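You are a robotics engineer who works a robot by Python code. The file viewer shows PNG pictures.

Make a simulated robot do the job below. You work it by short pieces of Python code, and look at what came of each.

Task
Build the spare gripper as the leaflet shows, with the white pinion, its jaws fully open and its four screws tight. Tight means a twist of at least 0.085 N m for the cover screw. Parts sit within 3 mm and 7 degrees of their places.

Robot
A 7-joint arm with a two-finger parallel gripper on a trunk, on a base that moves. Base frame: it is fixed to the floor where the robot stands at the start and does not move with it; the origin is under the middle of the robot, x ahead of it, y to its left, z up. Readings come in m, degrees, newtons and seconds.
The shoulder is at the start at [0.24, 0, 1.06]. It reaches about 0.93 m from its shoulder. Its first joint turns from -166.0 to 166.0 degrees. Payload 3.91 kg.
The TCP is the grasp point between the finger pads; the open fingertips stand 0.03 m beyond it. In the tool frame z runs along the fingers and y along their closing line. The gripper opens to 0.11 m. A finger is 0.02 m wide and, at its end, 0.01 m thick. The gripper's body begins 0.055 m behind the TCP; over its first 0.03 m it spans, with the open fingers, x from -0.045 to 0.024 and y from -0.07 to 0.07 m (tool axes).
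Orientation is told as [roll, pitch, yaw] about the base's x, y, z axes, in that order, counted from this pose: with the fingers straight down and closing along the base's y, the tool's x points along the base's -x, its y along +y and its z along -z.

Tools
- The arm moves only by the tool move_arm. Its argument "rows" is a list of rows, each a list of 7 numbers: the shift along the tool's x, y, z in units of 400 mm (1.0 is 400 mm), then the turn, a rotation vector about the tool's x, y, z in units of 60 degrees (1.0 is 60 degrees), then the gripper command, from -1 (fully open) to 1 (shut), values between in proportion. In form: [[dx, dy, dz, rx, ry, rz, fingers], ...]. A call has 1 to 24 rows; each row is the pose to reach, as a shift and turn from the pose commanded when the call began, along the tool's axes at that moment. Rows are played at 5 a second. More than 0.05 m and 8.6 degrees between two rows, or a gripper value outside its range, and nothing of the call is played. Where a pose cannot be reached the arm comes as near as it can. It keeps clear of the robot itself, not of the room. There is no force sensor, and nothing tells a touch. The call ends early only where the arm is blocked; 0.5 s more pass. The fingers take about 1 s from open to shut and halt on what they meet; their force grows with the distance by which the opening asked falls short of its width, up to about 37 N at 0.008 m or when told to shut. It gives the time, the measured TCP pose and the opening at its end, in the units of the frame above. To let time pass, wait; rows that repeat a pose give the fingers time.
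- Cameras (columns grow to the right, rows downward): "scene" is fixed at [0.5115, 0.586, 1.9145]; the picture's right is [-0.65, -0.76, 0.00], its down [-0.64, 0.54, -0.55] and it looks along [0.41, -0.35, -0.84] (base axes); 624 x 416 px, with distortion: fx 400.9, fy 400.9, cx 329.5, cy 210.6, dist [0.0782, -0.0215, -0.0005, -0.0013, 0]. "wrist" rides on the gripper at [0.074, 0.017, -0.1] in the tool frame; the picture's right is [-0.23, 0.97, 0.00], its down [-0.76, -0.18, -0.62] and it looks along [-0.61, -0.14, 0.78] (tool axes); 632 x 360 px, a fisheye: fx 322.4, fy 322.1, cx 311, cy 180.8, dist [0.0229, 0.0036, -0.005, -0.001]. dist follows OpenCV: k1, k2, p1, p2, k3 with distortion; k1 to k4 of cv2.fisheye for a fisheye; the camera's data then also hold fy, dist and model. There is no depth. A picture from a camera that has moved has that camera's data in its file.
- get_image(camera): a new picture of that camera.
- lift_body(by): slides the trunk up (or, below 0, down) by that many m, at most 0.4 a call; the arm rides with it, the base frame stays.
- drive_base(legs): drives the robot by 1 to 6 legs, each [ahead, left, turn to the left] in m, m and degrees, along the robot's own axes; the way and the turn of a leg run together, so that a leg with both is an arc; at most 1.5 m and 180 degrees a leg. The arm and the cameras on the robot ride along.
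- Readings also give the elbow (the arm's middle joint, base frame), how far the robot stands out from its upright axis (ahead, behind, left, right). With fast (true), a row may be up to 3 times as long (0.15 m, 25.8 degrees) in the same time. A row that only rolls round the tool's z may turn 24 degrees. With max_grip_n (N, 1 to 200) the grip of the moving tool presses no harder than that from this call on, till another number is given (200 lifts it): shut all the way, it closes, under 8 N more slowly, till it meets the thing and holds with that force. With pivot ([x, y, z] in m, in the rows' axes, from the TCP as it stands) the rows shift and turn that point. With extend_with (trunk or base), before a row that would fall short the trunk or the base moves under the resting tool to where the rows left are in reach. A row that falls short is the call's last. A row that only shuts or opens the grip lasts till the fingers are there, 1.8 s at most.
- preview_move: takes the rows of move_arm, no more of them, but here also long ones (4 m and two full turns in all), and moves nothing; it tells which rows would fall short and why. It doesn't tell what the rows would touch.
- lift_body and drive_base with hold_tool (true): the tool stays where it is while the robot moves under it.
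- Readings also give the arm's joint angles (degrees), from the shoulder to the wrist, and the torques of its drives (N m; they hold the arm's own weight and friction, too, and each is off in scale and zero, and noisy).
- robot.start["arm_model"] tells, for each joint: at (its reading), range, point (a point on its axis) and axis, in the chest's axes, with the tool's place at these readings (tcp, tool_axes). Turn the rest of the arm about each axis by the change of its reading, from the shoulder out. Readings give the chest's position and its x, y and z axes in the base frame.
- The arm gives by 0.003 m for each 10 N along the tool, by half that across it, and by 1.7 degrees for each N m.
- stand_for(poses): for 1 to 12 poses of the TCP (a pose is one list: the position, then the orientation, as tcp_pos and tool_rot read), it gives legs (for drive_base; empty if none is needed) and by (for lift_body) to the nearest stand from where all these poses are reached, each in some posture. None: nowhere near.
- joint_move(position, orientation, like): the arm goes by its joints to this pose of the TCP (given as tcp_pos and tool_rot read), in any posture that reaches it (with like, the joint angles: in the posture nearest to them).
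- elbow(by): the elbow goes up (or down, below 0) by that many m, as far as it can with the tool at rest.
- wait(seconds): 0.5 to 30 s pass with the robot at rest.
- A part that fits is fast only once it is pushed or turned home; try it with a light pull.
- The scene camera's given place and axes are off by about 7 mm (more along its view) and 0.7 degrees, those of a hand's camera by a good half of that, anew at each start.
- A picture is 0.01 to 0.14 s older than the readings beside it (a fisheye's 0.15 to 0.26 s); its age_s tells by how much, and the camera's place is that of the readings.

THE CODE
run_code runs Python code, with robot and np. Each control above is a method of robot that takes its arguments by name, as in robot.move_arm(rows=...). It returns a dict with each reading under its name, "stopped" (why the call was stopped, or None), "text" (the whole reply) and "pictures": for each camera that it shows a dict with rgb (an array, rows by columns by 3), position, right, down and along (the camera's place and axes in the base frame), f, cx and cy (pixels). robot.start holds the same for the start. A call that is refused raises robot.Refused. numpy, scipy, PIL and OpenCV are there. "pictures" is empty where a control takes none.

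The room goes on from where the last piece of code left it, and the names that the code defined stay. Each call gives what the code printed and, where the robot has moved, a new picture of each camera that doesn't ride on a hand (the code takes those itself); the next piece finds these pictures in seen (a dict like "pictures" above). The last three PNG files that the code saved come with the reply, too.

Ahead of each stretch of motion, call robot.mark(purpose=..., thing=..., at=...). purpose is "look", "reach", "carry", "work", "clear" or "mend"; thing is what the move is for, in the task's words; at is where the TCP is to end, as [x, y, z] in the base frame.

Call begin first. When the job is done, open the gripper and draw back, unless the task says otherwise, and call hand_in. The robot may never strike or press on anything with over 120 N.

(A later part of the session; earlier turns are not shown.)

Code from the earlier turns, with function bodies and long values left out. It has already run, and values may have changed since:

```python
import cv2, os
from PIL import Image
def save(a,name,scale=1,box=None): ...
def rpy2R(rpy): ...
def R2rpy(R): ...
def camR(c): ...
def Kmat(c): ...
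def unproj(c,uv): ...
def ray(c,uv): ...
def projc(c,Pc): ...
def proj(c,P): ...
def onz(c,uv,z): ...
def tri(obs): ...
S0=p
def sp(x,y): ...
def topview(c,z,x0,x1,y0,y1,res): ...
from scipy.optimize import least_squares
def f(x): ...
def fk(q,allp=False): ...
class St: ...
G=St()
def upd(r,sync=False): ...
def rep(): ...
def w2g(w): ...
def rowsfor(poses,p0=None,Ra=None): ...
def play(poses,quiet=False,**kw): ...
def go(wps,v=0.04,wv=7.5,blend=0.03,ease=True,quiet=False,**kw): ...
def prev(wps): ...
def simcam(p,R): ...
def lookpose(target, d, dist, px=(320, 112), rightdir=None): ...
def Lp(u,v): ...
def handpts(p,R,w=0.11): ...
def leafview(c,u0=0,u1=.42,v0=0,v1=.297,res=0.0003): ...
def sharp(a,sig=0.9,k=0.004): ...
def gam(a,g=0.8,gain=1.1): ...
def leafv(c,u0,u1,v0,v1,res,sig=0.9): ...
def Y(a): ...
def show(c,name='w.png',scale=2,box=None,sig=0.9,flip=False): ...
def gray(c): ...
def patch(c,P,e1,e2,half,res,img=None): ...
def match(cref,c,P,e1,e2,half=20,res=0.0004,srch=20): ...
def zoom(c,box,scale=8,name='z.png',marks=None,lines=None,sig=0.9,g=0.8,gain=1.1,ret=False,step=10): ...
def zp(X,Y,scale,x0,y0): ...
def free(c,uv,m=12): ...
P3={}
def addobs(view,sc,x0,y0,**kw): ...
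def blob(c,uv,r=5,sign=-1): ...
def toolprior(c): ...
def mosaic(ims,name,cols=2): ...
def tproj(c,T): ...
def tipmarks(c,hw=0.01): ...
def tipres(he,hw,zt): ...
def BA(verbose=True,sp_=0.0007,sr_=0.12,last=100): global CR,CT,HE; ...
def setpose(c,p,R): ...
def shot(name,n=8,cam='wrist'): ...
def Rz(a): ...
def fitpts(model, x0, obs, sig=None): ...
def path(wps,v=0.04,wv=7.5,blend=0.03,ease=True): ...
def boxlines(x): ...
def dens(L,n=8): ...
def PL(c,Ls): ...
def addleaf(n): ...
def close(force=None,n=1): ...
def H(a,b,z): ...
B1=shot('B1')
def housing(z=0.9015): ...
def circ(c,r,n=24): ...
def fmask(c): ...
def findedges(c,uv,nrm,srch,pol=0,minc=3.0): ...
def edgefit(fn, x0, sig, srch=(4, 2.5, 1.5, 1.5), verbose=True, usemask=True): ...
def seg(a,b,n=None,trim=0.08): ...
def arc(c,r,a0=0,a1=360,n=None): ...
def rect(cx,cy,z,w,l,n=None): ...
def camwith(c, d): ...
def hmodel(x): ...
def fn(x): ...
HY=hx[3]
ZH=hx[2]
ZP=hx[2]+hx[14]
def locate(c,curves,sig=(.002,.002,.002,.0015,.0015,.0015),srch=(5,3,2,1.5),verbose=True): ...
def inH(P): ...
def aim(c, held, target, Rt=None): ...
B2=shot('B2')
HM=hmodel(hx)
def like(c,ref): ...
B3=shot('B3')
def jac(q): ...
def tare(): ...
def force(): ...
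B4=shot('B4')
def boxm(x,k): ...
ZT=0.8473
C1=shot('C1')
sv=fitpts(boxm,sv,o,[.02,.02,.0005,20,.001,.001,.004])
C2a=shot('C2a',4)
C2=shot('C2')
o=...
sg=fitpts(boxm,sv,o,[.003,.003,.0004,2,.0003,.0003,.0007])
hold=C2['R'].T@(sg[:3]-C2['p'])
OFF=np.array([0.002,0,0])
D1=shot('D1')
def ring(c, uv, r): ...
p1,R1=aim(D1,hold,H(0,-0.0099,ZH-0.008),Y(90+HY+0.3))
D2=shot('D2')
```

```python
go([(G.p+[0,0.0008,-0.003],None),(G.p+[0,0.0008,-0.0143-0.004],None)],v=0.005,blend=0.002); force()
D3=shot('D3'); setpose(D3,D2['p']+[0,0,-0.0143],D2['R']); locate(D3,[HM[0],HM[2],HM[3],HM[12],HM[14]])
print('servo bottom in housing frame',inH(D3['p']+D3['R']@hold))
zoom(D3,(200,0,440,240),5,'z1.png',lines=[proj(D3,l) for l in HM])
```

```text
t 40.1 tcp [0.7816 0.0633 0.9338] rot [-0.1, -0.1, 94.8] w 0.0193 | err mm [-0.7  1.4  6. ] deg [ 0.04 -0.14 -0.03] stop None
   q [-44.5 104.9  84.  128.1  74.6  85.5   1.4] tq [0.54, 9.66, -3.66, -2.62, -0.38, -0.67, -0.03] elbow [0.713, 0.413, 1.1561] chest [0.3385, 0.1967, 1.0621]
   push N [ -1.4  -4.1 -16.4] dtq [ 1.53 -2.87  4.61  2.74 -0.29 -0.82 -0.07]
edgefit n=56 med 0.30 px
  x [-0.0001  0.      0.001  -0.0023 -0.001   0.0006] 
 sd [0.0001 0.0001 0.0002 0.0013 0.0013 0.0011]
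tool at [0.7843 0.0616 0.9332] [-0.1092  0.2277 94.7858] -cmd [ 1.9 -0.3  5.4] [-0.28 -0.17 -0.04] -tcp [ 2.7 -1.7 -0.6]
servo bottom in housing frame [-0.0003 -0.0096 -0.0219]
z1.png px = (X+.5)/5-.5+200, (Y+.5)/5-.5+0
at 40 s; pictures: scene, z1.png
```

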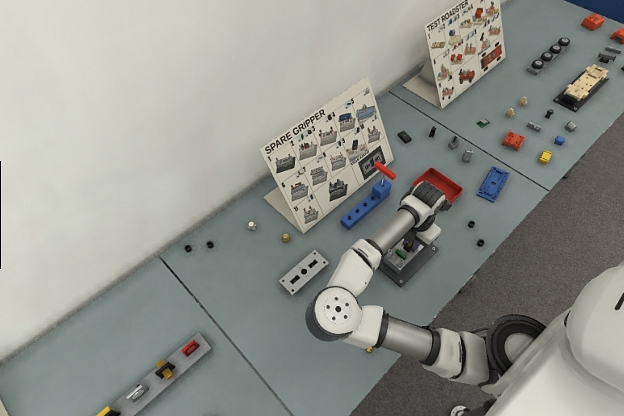

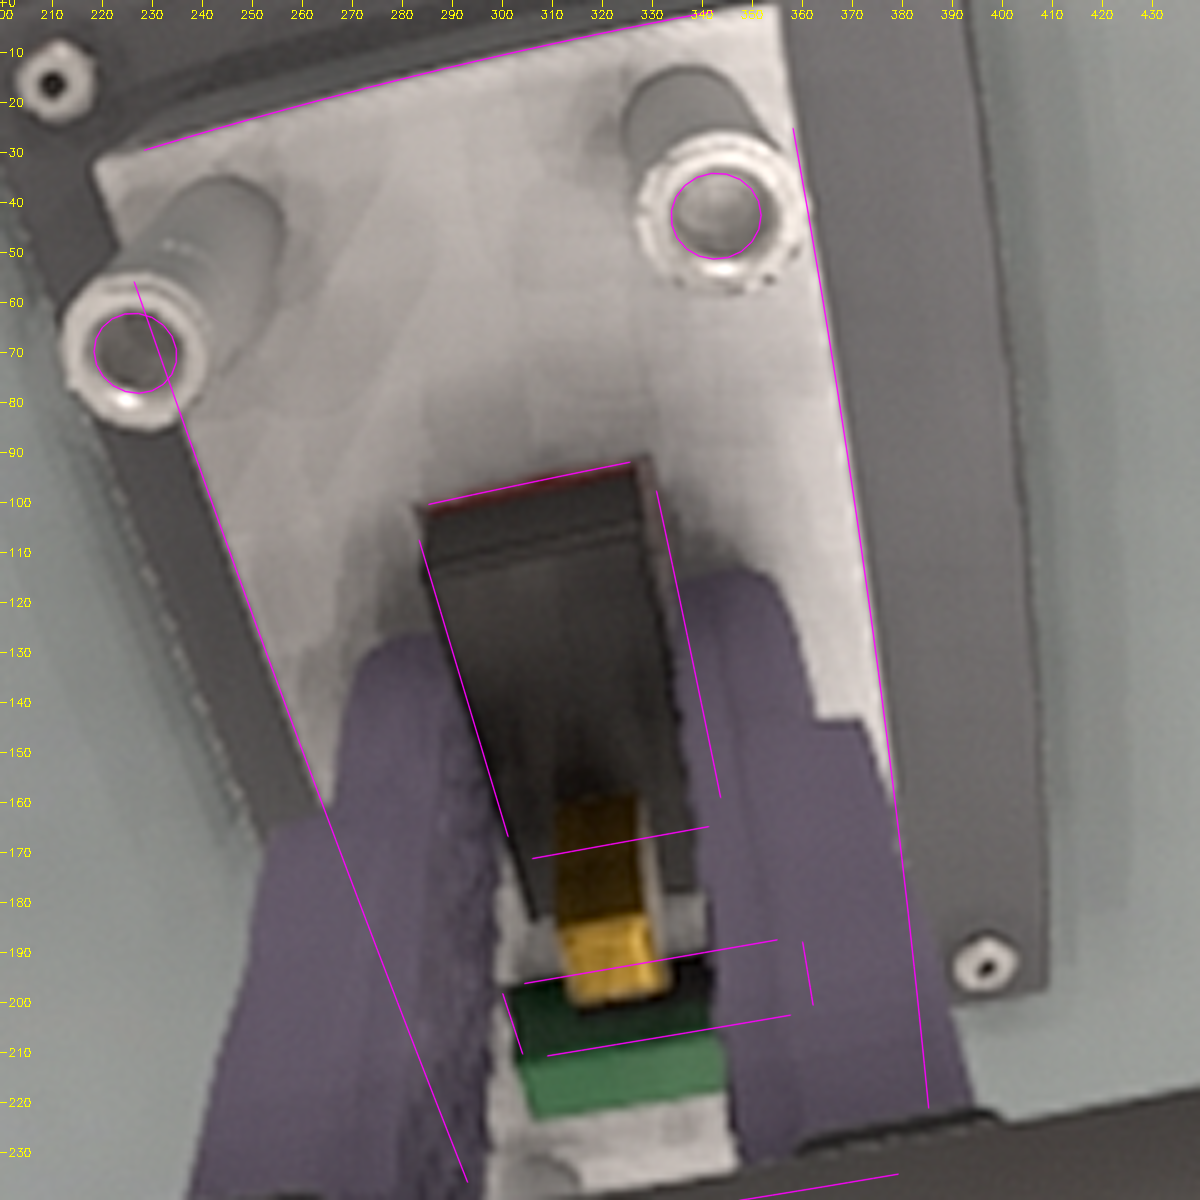

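```python
a=zoom(D1,(480,0,632,360),3,ret=True,step=20); b=zoom(B1,(0,200,160,360),4,ret=True,step=20); 
sc=shot('x',4,'scene')
def basering(bx,by,z,r=0.34): return circ([bx,by,z],r,48)
c=zoom(sc,(400,250,624,416),4,ret=True,step=20,sig=0.5,lines=[proj(S0,basering(0.198,0.197,z)) for z in(0.1,0.4)])
mosaic([a,b],'z1.png'); Image.fromarray(c).save('z2.png')
for uv in [(525,125),(575,180),(620,240),(530,65),(580,103),(630,145),(555,0),(620,20)]: print(uv,onz(D1,uv,0.0),onz(D1,uv,0.4))
```

```text
(525, 125) [-0.0448  0.6468  0.    ] [0.2618 0.3988 0.4   ]
(575, 180) [-0.4923  1.015   0.    ] [-0.0184  0.6294  0.4   ]
(620, 240) [-1.3668  1.7401  0.    ] [-0.5661  1.0835  0.4   ]
(530, 65) [-0.0164  0.3752  0.    ] [0.2796 0.2287 0.4   ]
(580, 103) [-0.3468  0.5537  0.    ] [0.0727 0.3405 0.4   ]
(630, 145) [-0.8778  0.825   0.    ] [-0.2598  0.5104  0.4   ]
(555, 0) [-0.1075  0.1114  0.    ] [0.2226 0.0635 0.4   ]
(620, 20) [-0.5131  0.1541  0.    ] [-0.0314  0.0902  0.4   ]
at 40 s; pictures: z1.png, z2.png
```

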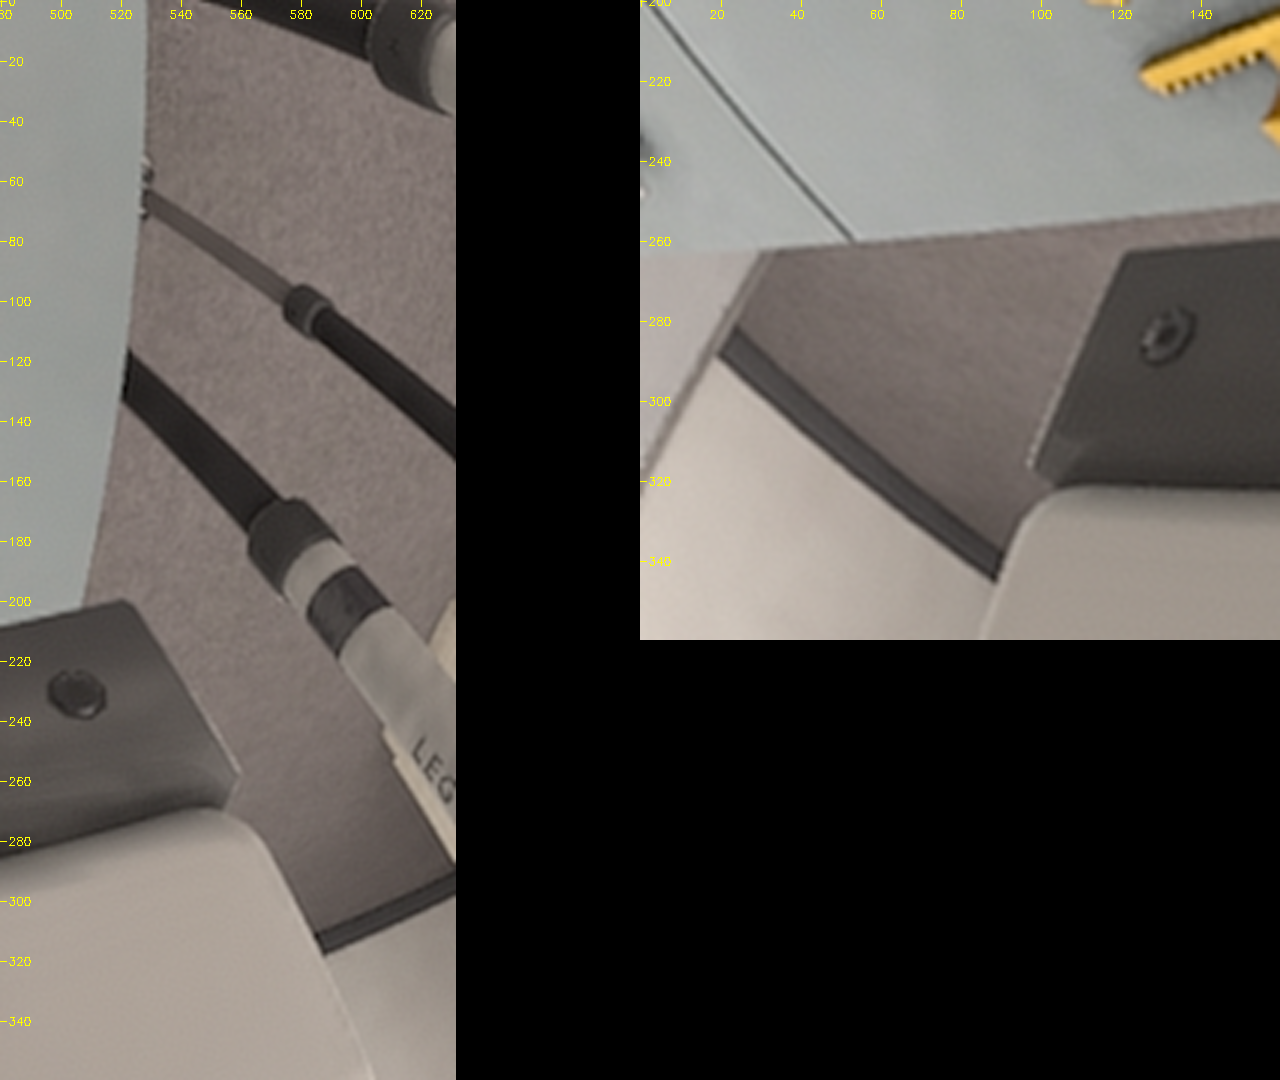

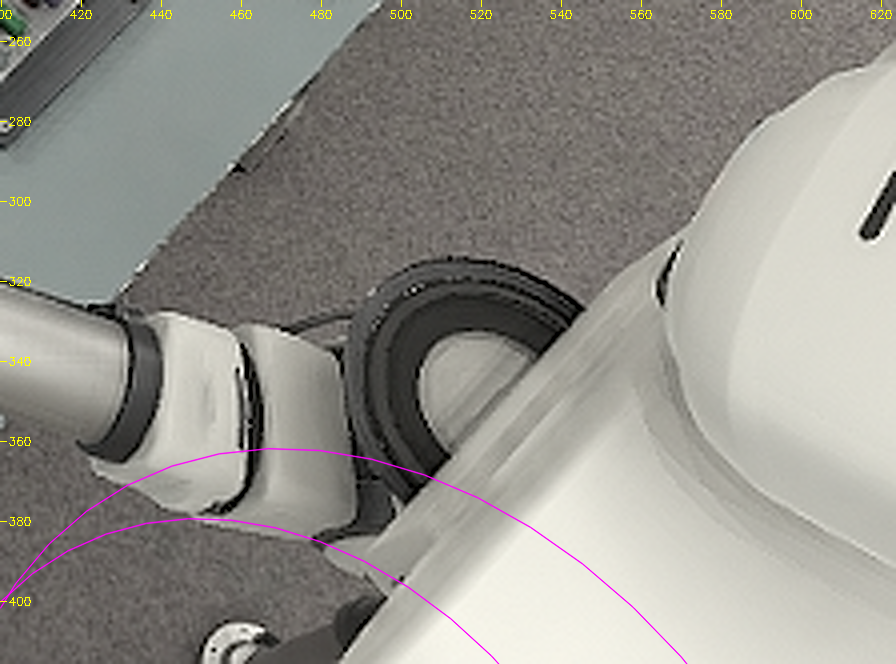

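```python
robot.mark(purpose='clear',thing='servo',at=list(H(0,-0.01,0.99)))
play([(G.p+[0,0,0.0045],G.R,w2g(0.034))],quiet=True)
OFF=np.array([0.002,0,0.0003])
robot.mark(purpose='reach',thing='spacer',at=[0.7299,-0.1602,0.88])
go([(G.p+[0,0,0.055],None,None,0.03),(H(-0.02,-0.12,0.99),None),(np.array([0.7299,-0.1602,0.925])-OFF,Y(90+HY))])
E1=shot('E1'); setpose(E1,E1['cp']+OFF,E1['cR']); show(E1); zoom(E1,(270,60,350,130),14,'z1.png')
```

```text
t 43.6 tcp [ 0.7284 -0.1581  0.9252] rot [-0.1, -0.2, 94.6] w 0.034 | err mm [0.5 2.1 0.5] deg [ 0.21 -0.08  0.12] stop None
   q [ -5.5 105.1  89.7 111.2  75.8  85.1 -19.7] tq [-0.93, 14.54, -8.97, -4.7, -0.18, 0.25, -0.03] elbow [0.7886, 0.1927, 1.1558] chest [0.3384, 0.1968, 1.0604]
z1.png px = (X+.5)/14-.5+270, (Y+.5)/14-.5+60
at 44 s; pictures: scene, w.png, z1.png
```

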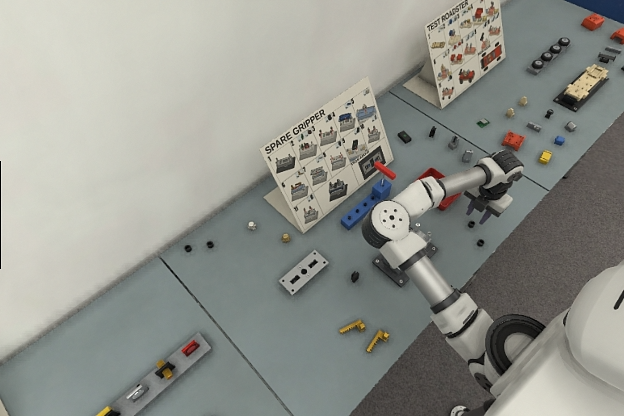

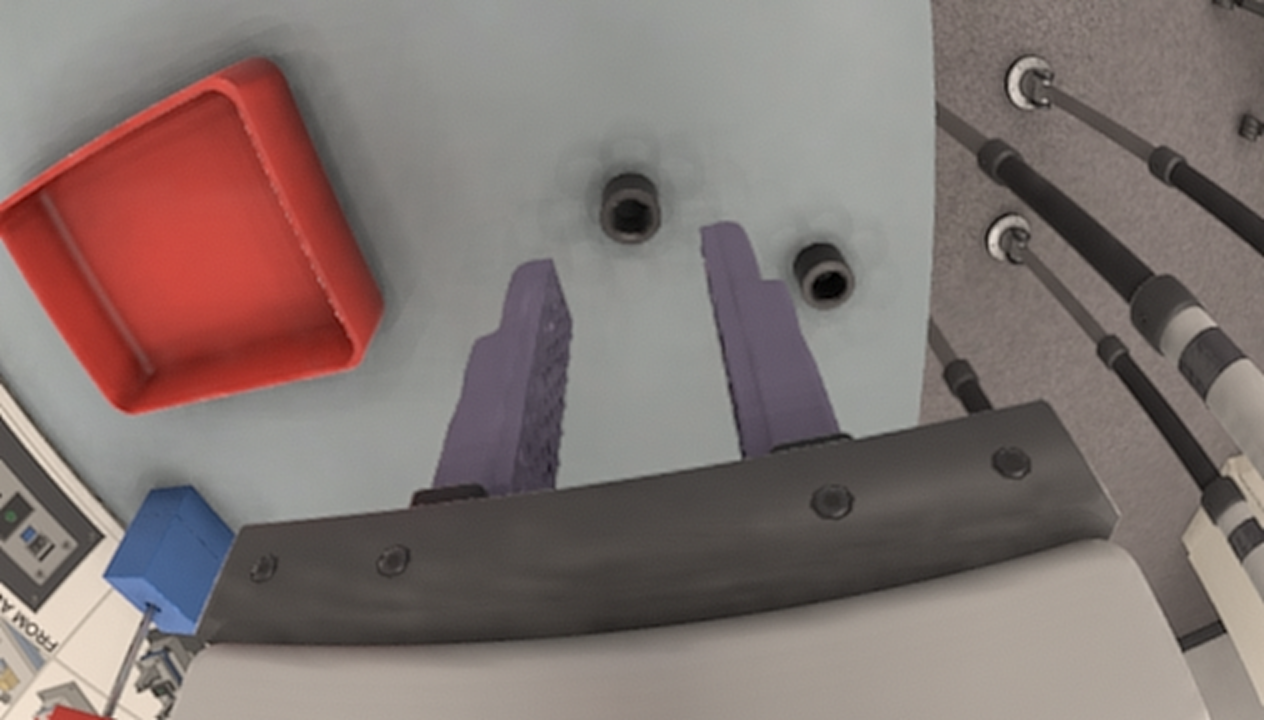

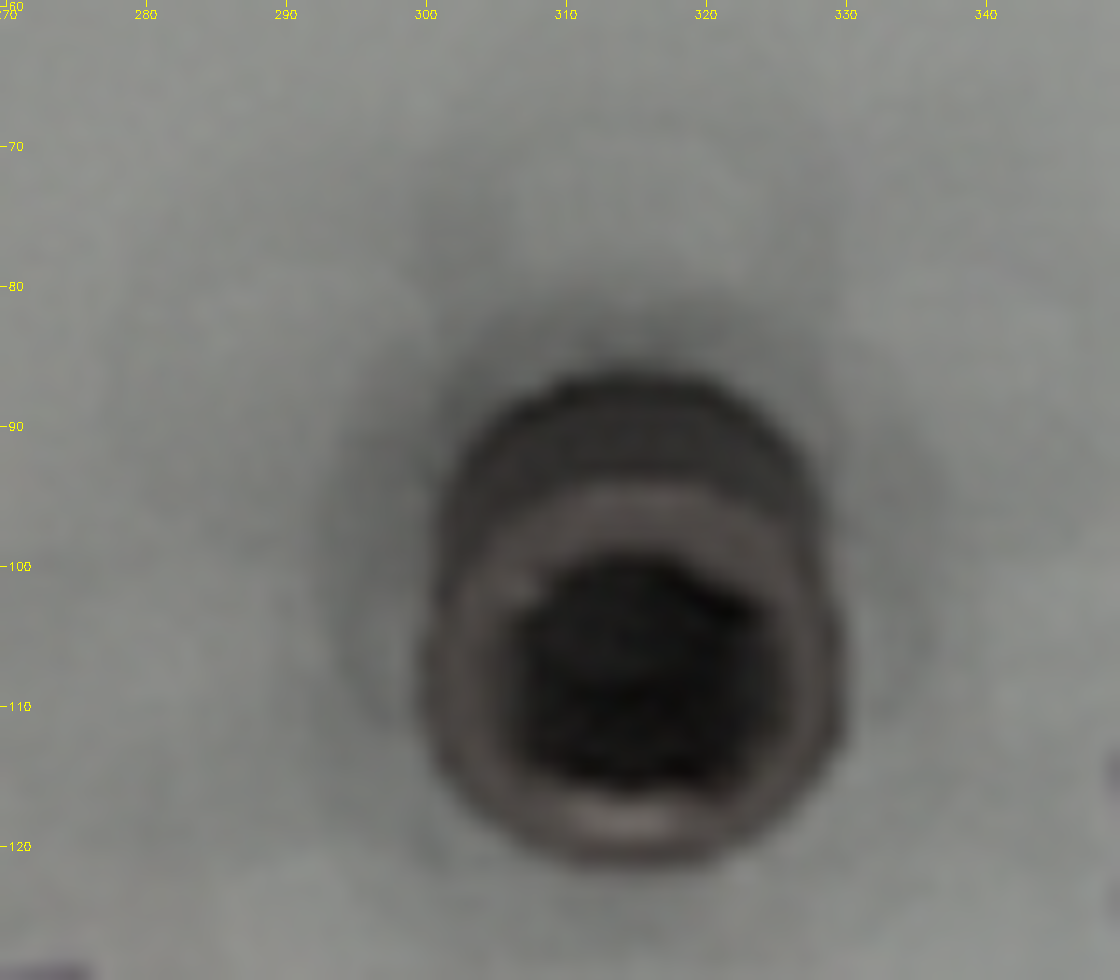

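```python
def cylcurves(c,x,y,z0,z1,r,ri=None,ch=0.0):
    a=np.degrees(np.arctan2(c['position'][1]-y,c['position'][0]-x))
    L=[arc((x,y,z0),r,a-75,a+75,14),arc((x,y,z1-ch),r,a+100,a+260,16)]
    if ri: L.append(arc((x,y,z1),ri,a-70,a+70,10))
    return L
def fn(x):
    return [(E1,proj(E1,l)) for l in cylcurves(E1,x[0],x[1],ZT,ZT+x[4],x[5],x[6])+cylcurves(E1,x[2],x[3],ZT,ZT+x[4],x[5],x[6])]
x=edgefit(fn,[0.7299,-0.1602,0.6713,-0.1288,0.012,0.009,0.0058],[.002]*4+[.003,.001,.001])
spx=x
zoom(E1,(280,70,440,170),9,'z1.png',lines=[u for c,u in fn(x)])
```

```text
edgefit n=65 med 0.16 px
  x [ 0.7303 -0.1596  0.6719 -0.1282  0.0131  0.0089  0.0058] 
 sd [0.0001 0.0001 0.0001 0.0002 0.0005 0.0001 0.0001]
z1.png px = (X+.5)/9-.5+280, (Y+.5)/9-.5+70
at 44 s; pictures: z1.png
```

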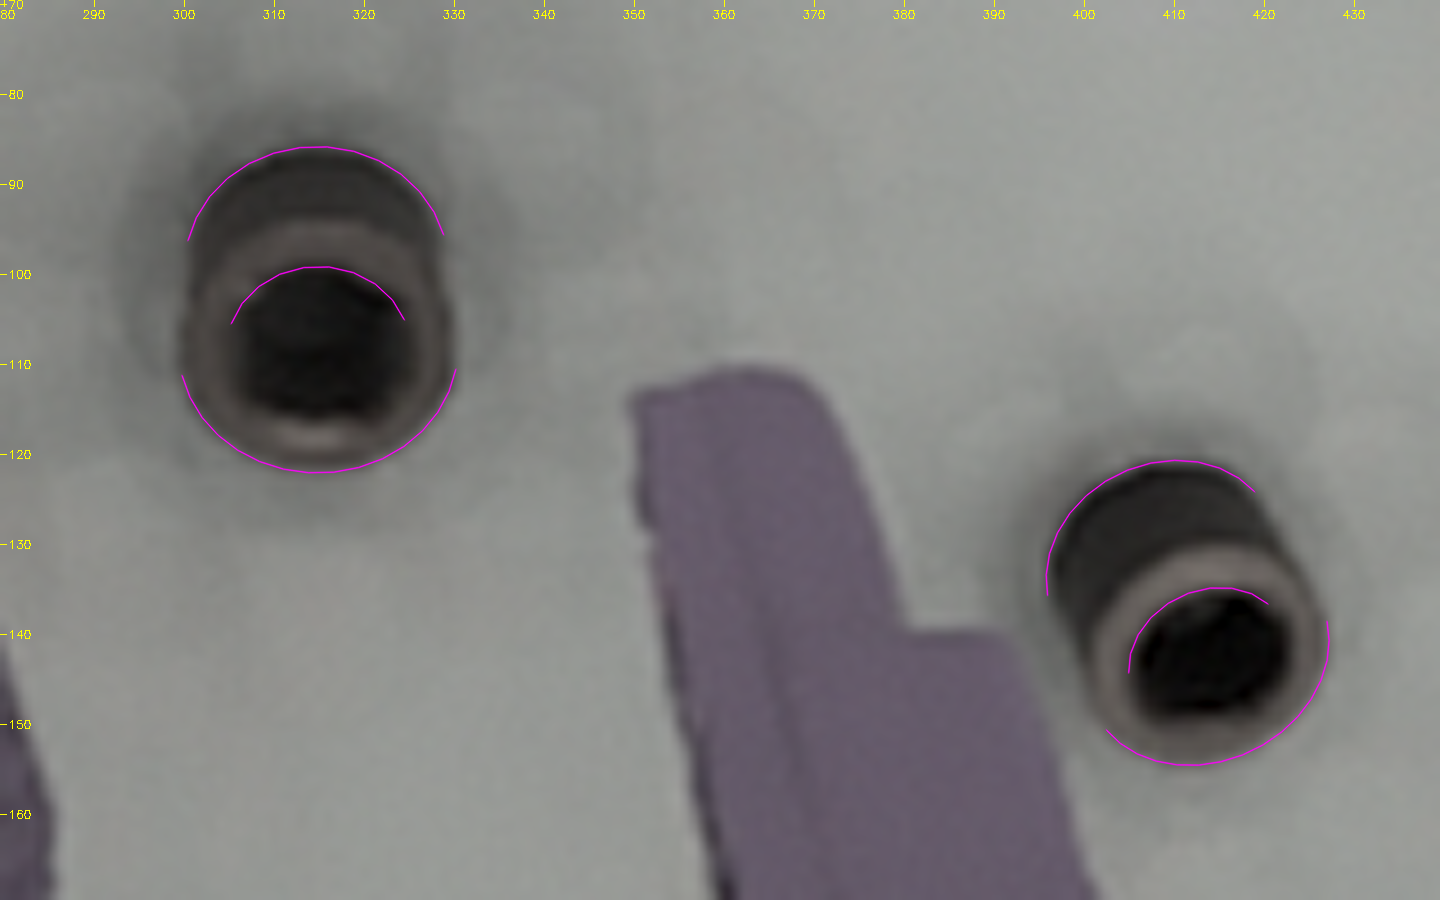

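```python
def grab(c,P,yaw,w,force=25,name=None,lead=0.02):
    p1,R1=aim(c,np.zeros(3),P,Y(yaw))
    go([(p1+[0,0,lead],R1,w2g(w)),(p1,None,None,0.015)],quiet=True)
    close(force)
    n=shot(name); like(n,c); return n
def spacer_in_hand(c,xy):
    def fn(x): return [(c,proj(c,l)) for l in cylcurves(c,x[0],x[1],ZT,ZT+x[2],0.0089,0.0058)]
    x=edgefit(fn,[xy[0],xy[1],0.0135],[.002,.002,.001],usemask=False) if False else None
    def fn(x):
        a=np.degrees(np.arctan2(c['position'][1]-x[1],c['position'][0]-x[0]))
        L=[arc((x[0],x[1],ZT),0.0089,a-55,a+40,12),arc((x[0],x[1],ZT+x[2]),0.0089,a+150,a+215,10),arc((x[0],x[1],ZT+x[2]),0.0058,a-70,a+50,12)]
        return [(c,proj(c,l)) for l in L]
    x=edgefit(fn,[xy[0],xy[1],0.0135],[.002,.002,.0007],usemask=False)
    h=c['R'].T@(np.array([x[0],x[1],ZT])-c['p']); print('hold',h)
    return h,zoom(c,(275,90,355,170),9,ret=True,lines=[u for _,u in fn(x)],gain=1.6)
E2=grab(E1,[spx[0],spx[1],0.8803],90+HY,0.034,name='E2')
hold,im=spacer_in_hand(E2,spx[:2]); Image.fromarray(im).save('z1.png')
```

```text
t 46.2 tcp [ 0.7287 -0.1601  0.8811] rot [-0.2, -0.2, 94.3] w 0.0171 | err mm [ 0.4 -0.5  1.1] deg [ 0.21 -0.18 -0.18] stop None
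   q [ -4.8 102.1  94.3 112.   80.3  81.8 -20.3] tq [-0.75, 15.23, -9.03, -4.35, -0.1, 0.19, 0.0] elbow [0.791, 0.1921, 1.1332] chest [0.3384, 0.1969, 1.0604]
edgefit n=32 med 0.12 px
  x [ 0.7305 -0.158   0.0132] 
 sd [0.0001 0.0001 0.0001]
hold [-0.0016 -0.0003  0.033 ]
at 46 s; pictures: scene, z1.png
```

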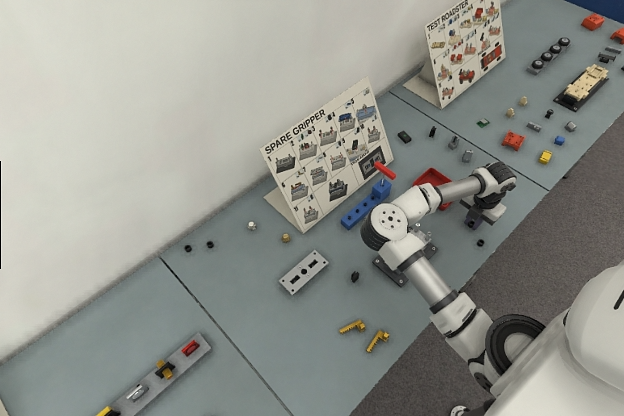

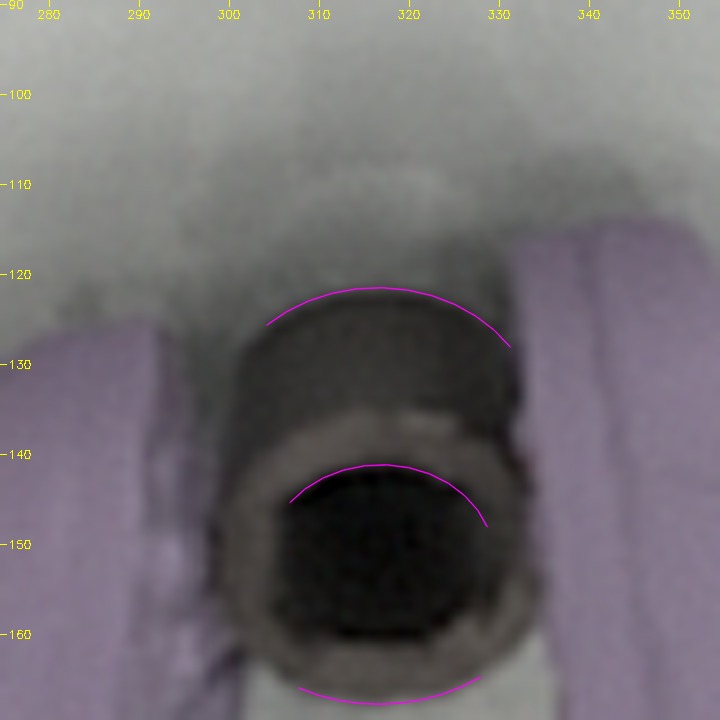

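```python
show(E2)
def fn(d):
    o=camwith(E2,np.r_[d,0,0,0]); return [(E2,proj(o,l)) for l in cylcurves(E1,spx[2],spx[3],ZT,ZT+spx[4],spx[5],spx[6])]
d=edgefit(fn,np.zeros(3),[.002,.002,.002],srch=(5,3,2,1.5))
zoom(E2,(380,130,480,230),8,'z1.png',lines=[u for _,u in fn(d)]+[(u,(0,255,0)) for _,u in fn(d*0)])
```

```text
edgefit n=40 med 0.17 px
  x [ 0.0008 -0.0012  0.0001] 
 sd [0.0002 0.0004 0.0005]
z1.png px = (X+.5)/8-.5+380, (Y+.5)/8-.5+130
at 46 s; pictures: w.png, z1.png
```

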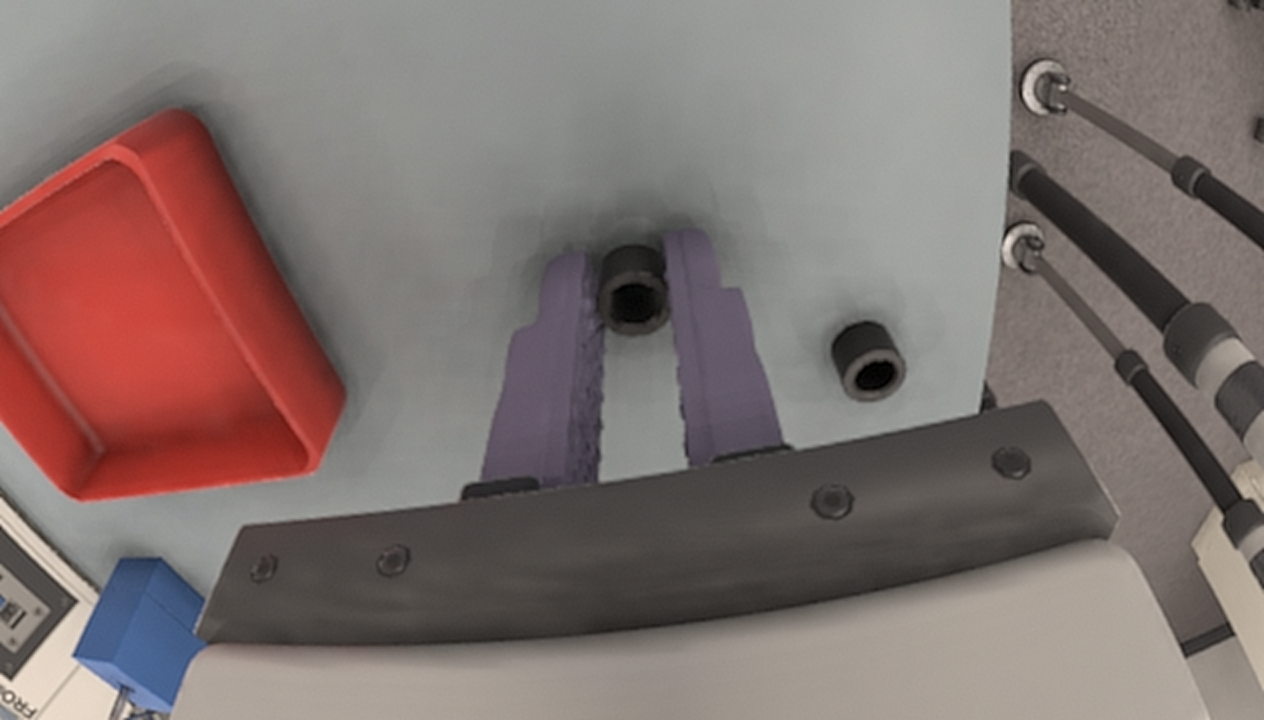

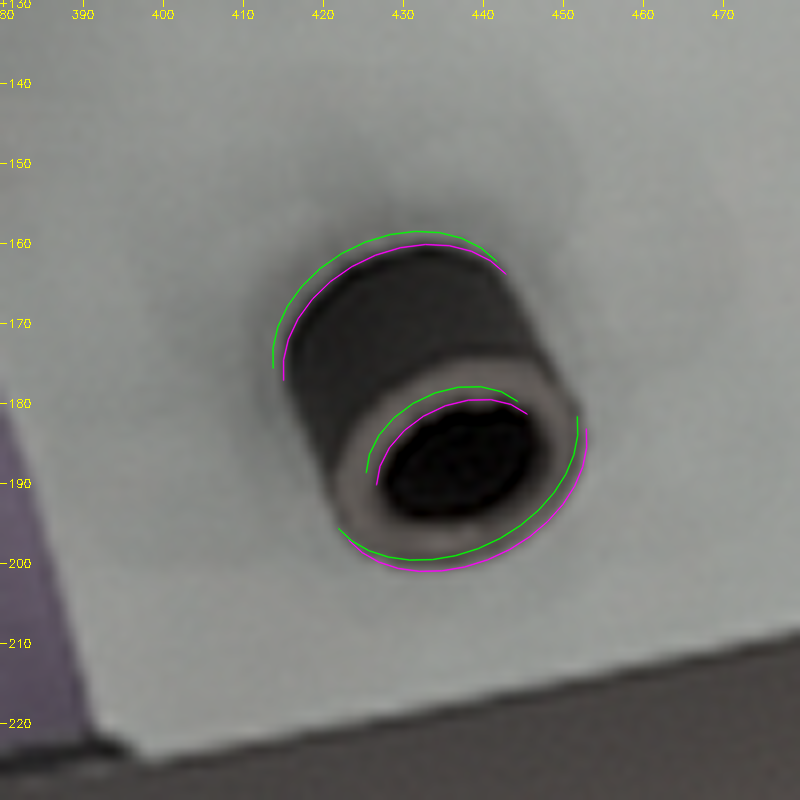

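```python
FIX=[arc(H(a*0.0443,b*0.0744,0.859),0.0042) for a in(-1,1) for b in(-1,1)]
def hover(P,yaw,held,name,via=(),up=0.03,curves=None):
    R=Y(yaw); p=np.array(P)-R@held-OFF
    go(list(via)+[(p+[0,0,up],R),(p,None,None,0.02)],blend=0.015)
    c=shot(name); setpose(c,c['cp']+OFF,c['cR'])
    if curves is not None:
        locate(c,curves); print('held point in housing frame',inH(c['p']+c['R']@held))
    return c
robot.mark(purpose='carry',thing='spacer',at=list(H(0.02,-0.06,0.934)))
F1=hover(H(0.02,-0.06,ZP+0.014),90+HY,hold,'F1',via=[(G.p+[0,0,0.08],None)])
zoom(F1,(190,0,470,240),5,'z1.png',lines=[proj(F1,l) for l in HM+FIX])
```

```text
t 48.8 tcp [0.8098 0.0097 0.9808] rot [-0.1, -0.2, 94.3] w 0.0172 | err mm [ 3.2 -1.6  1.2] deg [ 0.21 -0.08 -0.18] stop None
   q [-34.4 104.8  79.  117.5  71.9  92.8   0.7] tq [-0.43, 14.36, -8.7, -5.36, -0.17, 0.24, -0.03] elbow [0.7395, 0.3633, 1.1592] chest [0.3389, 0.1976, 1.0594]
z1.png px = (X+.5)/5-.5+190, (Y+.5)/5-.5+0
at 49 s; pictures: scene, z1.png
```

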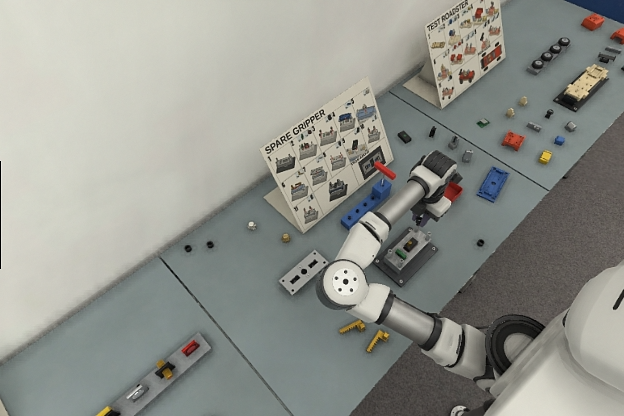

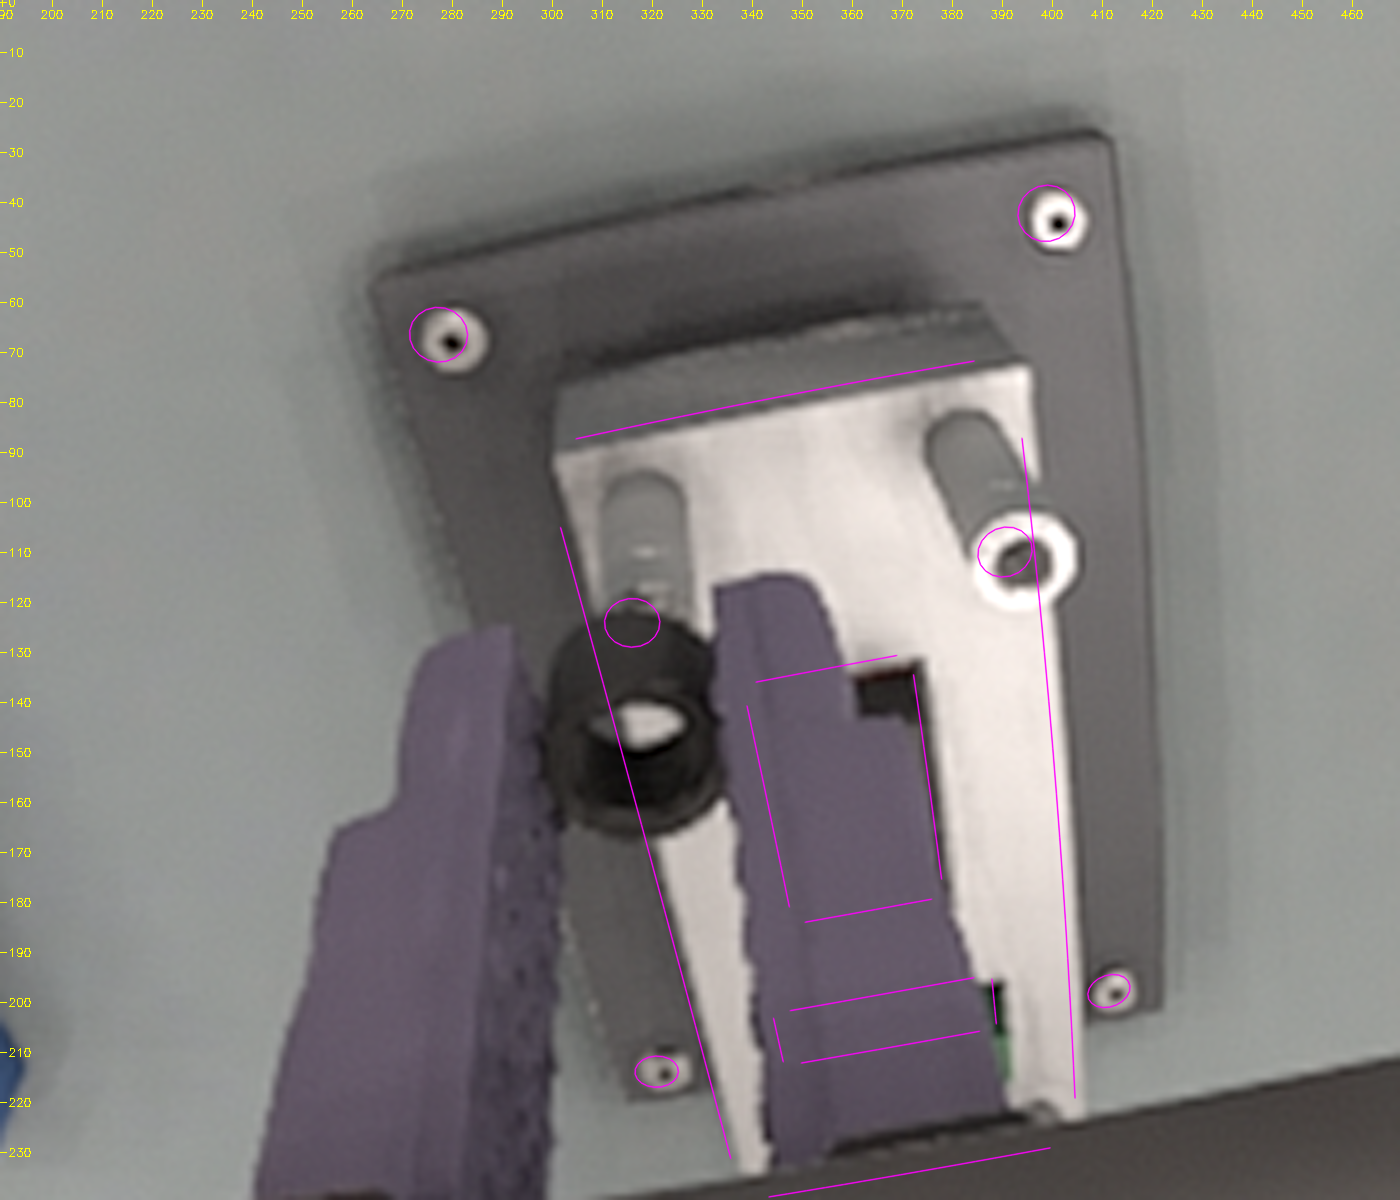

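```python
FP=[H(a*0.0443,b*0.0744,0.859) for a in(-1,1) for b in(-1,1)]
def coarse(c,extra=()):
    ob=list(extra)
    for P in FP:
        u=proj(c,P)[0]; r=np.linalg.norm(proj(c,arc(P,0.0047))-u,axis=1).max()
        if not(r+3<u[0]<631-r-3 and r+3<u[1]<359-r-3) or fmask(c)[int(u[1]),int(u[0])]: continue
        # template: bright disc with a dark socket on a dark plate
        t=np.arange(-16,17)*0.0005; U,V=np.meshgrid(t,t); rr=np.hypot(U,V); T=cv2.GaussianBlur(((rr<0.0047)&(rr>0.0013)).astype(np.float32),(0,0),1.3)[2:-2,2:-2]
        b,_=patch(c,P,np.array([1.,0,0]),np.array([0,1.,0]),14+10,0.0005); m=cv2.matchTemplate(b,T,cv2.TM_CCOEFF_NORMED); _,mx,_,(x,y)=cv2.minMaxLoc(m)
        if mx>0.7 and 0<x<20 and 0<y<20:
            dx=0.5*(m[y,x-1]-m[y,x+1])/(m[y,x-1]-2*mx+m[y,x+1]); dy=0.5*(m[y-1,x]-m[y+1,x])/(m[y-1,x]-2*mx+m[y+1,x])
            ob.append((P,proj(c,P+np.array([x+dx-10,y+dy-10,0])*0.0005)[0]))
    if not ob: print('no screws'); return
    r=least_squares(lambda d:np.r_[np.concatenate([proj(camwith(c,np.r_[d,0,0,0]),P)[0]-u for P,u in ob])/0.4,d/[.003,.003,.0012]],np.zeros(3),x_scale=1e-3)
    setpose(c,c['p']+r.x,c['R']); print('coarse',len(ob),r.x*1e3,np.round(r.fun[:-3]*.4,1))
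coarse(F1)
def fn(x):
    o=camwith(F1,x[:6]); L=[HM[0],HM[2],HM[3],HM[12]]+[arc(H(a*x[6],b*x[7],x[8]),x[9]) for a in(-1,1) for b in(-1,1)]+[arc(H(-.02,-.06,ZP-0.0005),x[10])]
    return [(F1,proj(o,l)) for l in L]+[(c,proj(c,arc(H(a*x[6],b*x[7],x[8]),x[9]))) for c,a,b in[(B1,1,1),(B2,1,1),(D1,1,-1),(D1,-1,1),(D2,1,-1),(D2,-1,1)]]
x=edgefit(fn,[0]*6+[0.0443,0.0744,0.859,0.0047,0.0054],[.002]*3+[.0015]*3+[.001]*5,srch=(2,1.5,1.5))
FP=[H(a*x[6],b*x[7],x[8]) for a in(-1,1) for b in(-1,1)]; FIX=[arc(P,x[9]) for P in FP]; RP=x[10]
def postsides(c,a,b,z0,z1,r):
    P=H(a,b,0); d=c['position'][:2]-P[:2]; an=np.arctan2(d[1],d[0]); da=np.arccos(r/np.linalg.norm(d))
    return [seg([P[0]+r*np.cos(an+s*da),P[1]+r*np.sin(an+s*da),z0],[P[0]+r*np.cos(an+s*da),P[1]+r*np.sin(an+s*da),z1],8) for s in(-1,1)]
L=[HM[0],HM[2],HM[3],HM[12]]+FIX
locate(F1,L,srch=(2,1.5,1.5)); print(inH(F1['p']+F1['R']@hold))
zoom(F1,(250,20,430,180),7,'z1.png',lines=[proj(F1,l) for l in L+postsides(F1,.02,-.06,ZH,ZP,RP)+postsides(F1,-.02,-.06,ZH,ZP,RP)])
```

```text
coarse 4 [ 1.9365 -1.4339  0.6802] [-0.1 -0.2 -0.3  0.2  0.1 -0.1  0.3  0.2]
edgefit n=242 med 0.29 px
  x [-0.      0.0001 -0.0013  0.0013  0.0006  0.0019  0.0442  0.0745  0.8584  0.0042  0.0057] 
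 sd [0.0001 0.0001 0.0002 0.0009 0.0009 0.0006 0.     0.     0.0002 0.     0.0001]
edgefit n=141 med 0.27 px
  x [-0.0002 -0.     -0.0012  0.0016 -0.0004  0.0013] 
 sd [0.0001 0.0001 0.0002 0.0008 0.0009 0.0006]
tool at [0.8104 0.0099 0.9794] [-0.0274 -0.088  94.5509] -cmd [ 3.7 -1.5 -0.2] [ 0.09 -0.02  0.08] -tcp [ 0.6  0.2 -1.4]
[ 0.0216 -0.0615  0.0464]
z1.png px = (X+.5)/7-.5+250, (Y+.5)/7-.5+20
at 49 s; pictures: z1.png
```

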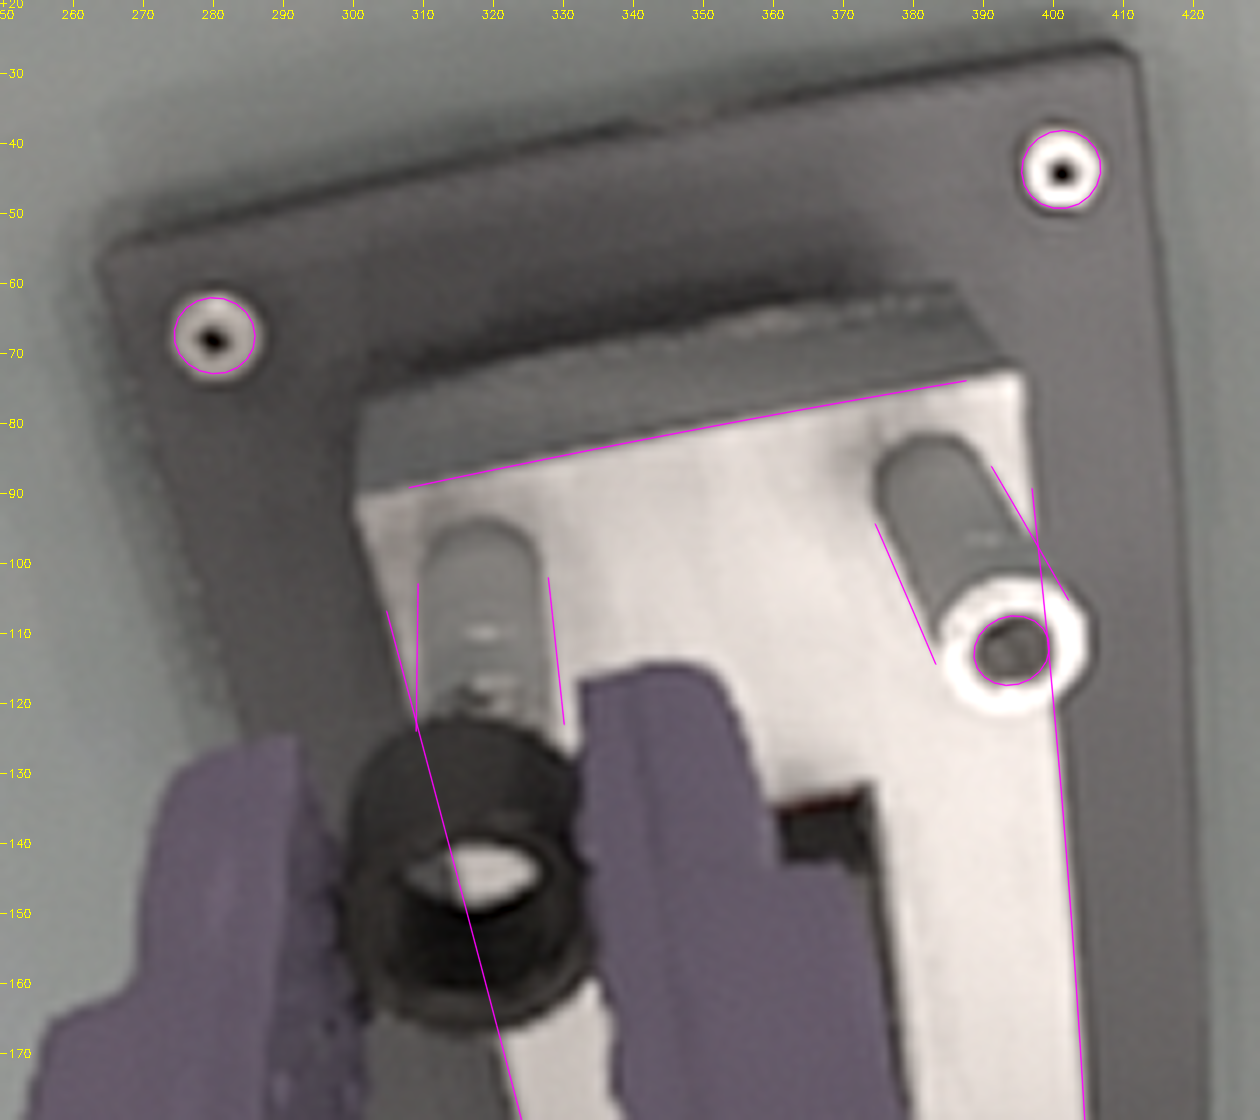

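```python
def insert(c,held,P,yaw,z_in,z_end,lead=0.005,fmax=6,v=0.008,over=0.001):
    # P: the target at the mouth; z_in: first stop just inside; z_end: seat
    P=np.array(P,float); p1,R1=aim(c,held,P,Y(yaw) if np.isscalar(yaw) else yaw); tare()
    go([(p1+[0,0,lead],R1),(p1+[0,0,z_in-P[2]],None,None,0.005)],v=0.006,blend=0.002,quiet=True); rep(); F=force()
    if F[2]<-fmax or np.hypot(F[0],F[1])>9: print('LOAD: stopping here'); return False
    if z_end is not None:
        go([(G.p+np.r_[-F[:2]*0.00012*(np.hypot(F[0],F[1])>2.5),z_end-z_in-over],None)],v=v); force()
    return True
ok=insert(F1,hold,H(0.02,-0.06,ZP),90+HY,ZP-0.005,ZH)
F2=shot('F2'); like(F2,F1); coarse(F2); locate(F2,[HM[0],HM[3],HM[12]]+FIX,srch=(3,2,1.5)); print(inH(F2['p']+F2['R']@hold))
zoom(F2,(220,20,470,240),5,'z1.png',lines=[proj(F2,l) for l in L])
```

```text
t 50.2 tcp [0.8068 0.0128 0.9611] rot [0.0, 0.4, 94.3] w 0.0172 | err mm [ 1.9  0.  -0. ] deg [-0.31 -0.05 -0.1 ] stop None
   q [-35.1 103.5  80.8 119.3  73.9  91.    0.3] tq [-2.13, 13.58, -7.73, -4.42, -0.22, 1.02, -0.03] elbow [0.7439, 0.3715, 1.1492] chest [0.3389, 0.1973, 1.0594]
   push N [-0.9  3.9 -2.1] dtq [-1.7  -0.78  0.97  0.94 -0.05  0.78  0.  ]
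t 51.6 tcp [0.8074 0.0113 0.9352] rot [-0.3, 0.3, 94.5] w 0.0172 | err mm [ 2.4 -1.   3. ] deg [-0.19 -0.34  0.1 ] stop None
   q [-34.9 101.9  83.9 120.4  77.   89.   -0.5] tq [-0.82, 12.16, -5.73, -3.36, -0.68, 0.73, 0.03] elbow [0.745, 0.3682, 1.1389] chest [0.3385, 0.1976, 1.0596]
   push N [-2.9  2.1 -8. ] dtq [-0.39 -2.2   2.97  2.   -0.51  0.49  0.06]
coarse 2 [0.1853 0.3914 1.5069] [ 0.1 -0.5 -0.1  0.5]
edgefit n=80 med 0.44 px
  x [-0.0001  0.0001  0.0009 -0.001  -0.0005  0.0022] 
 sd [0.0001 0.0001 0.0002 0.0012 0.0011 0.001 ]
tool at [0.8088 0.0113 0.9344] [-0.026   0.0597 94.604 ] -cmd [ 3.8 -1.   2.2] [ 0.03 -0.05  0.2 ] -tcp [ 1.4  0.  -0.8]
[ 0.0202 -0.0601  0.0014]
z1.png px = (X+.5)/5-.5+220, (Y+.5)/5-.5+20
at 52 s; pictures: scene, z1.png
```

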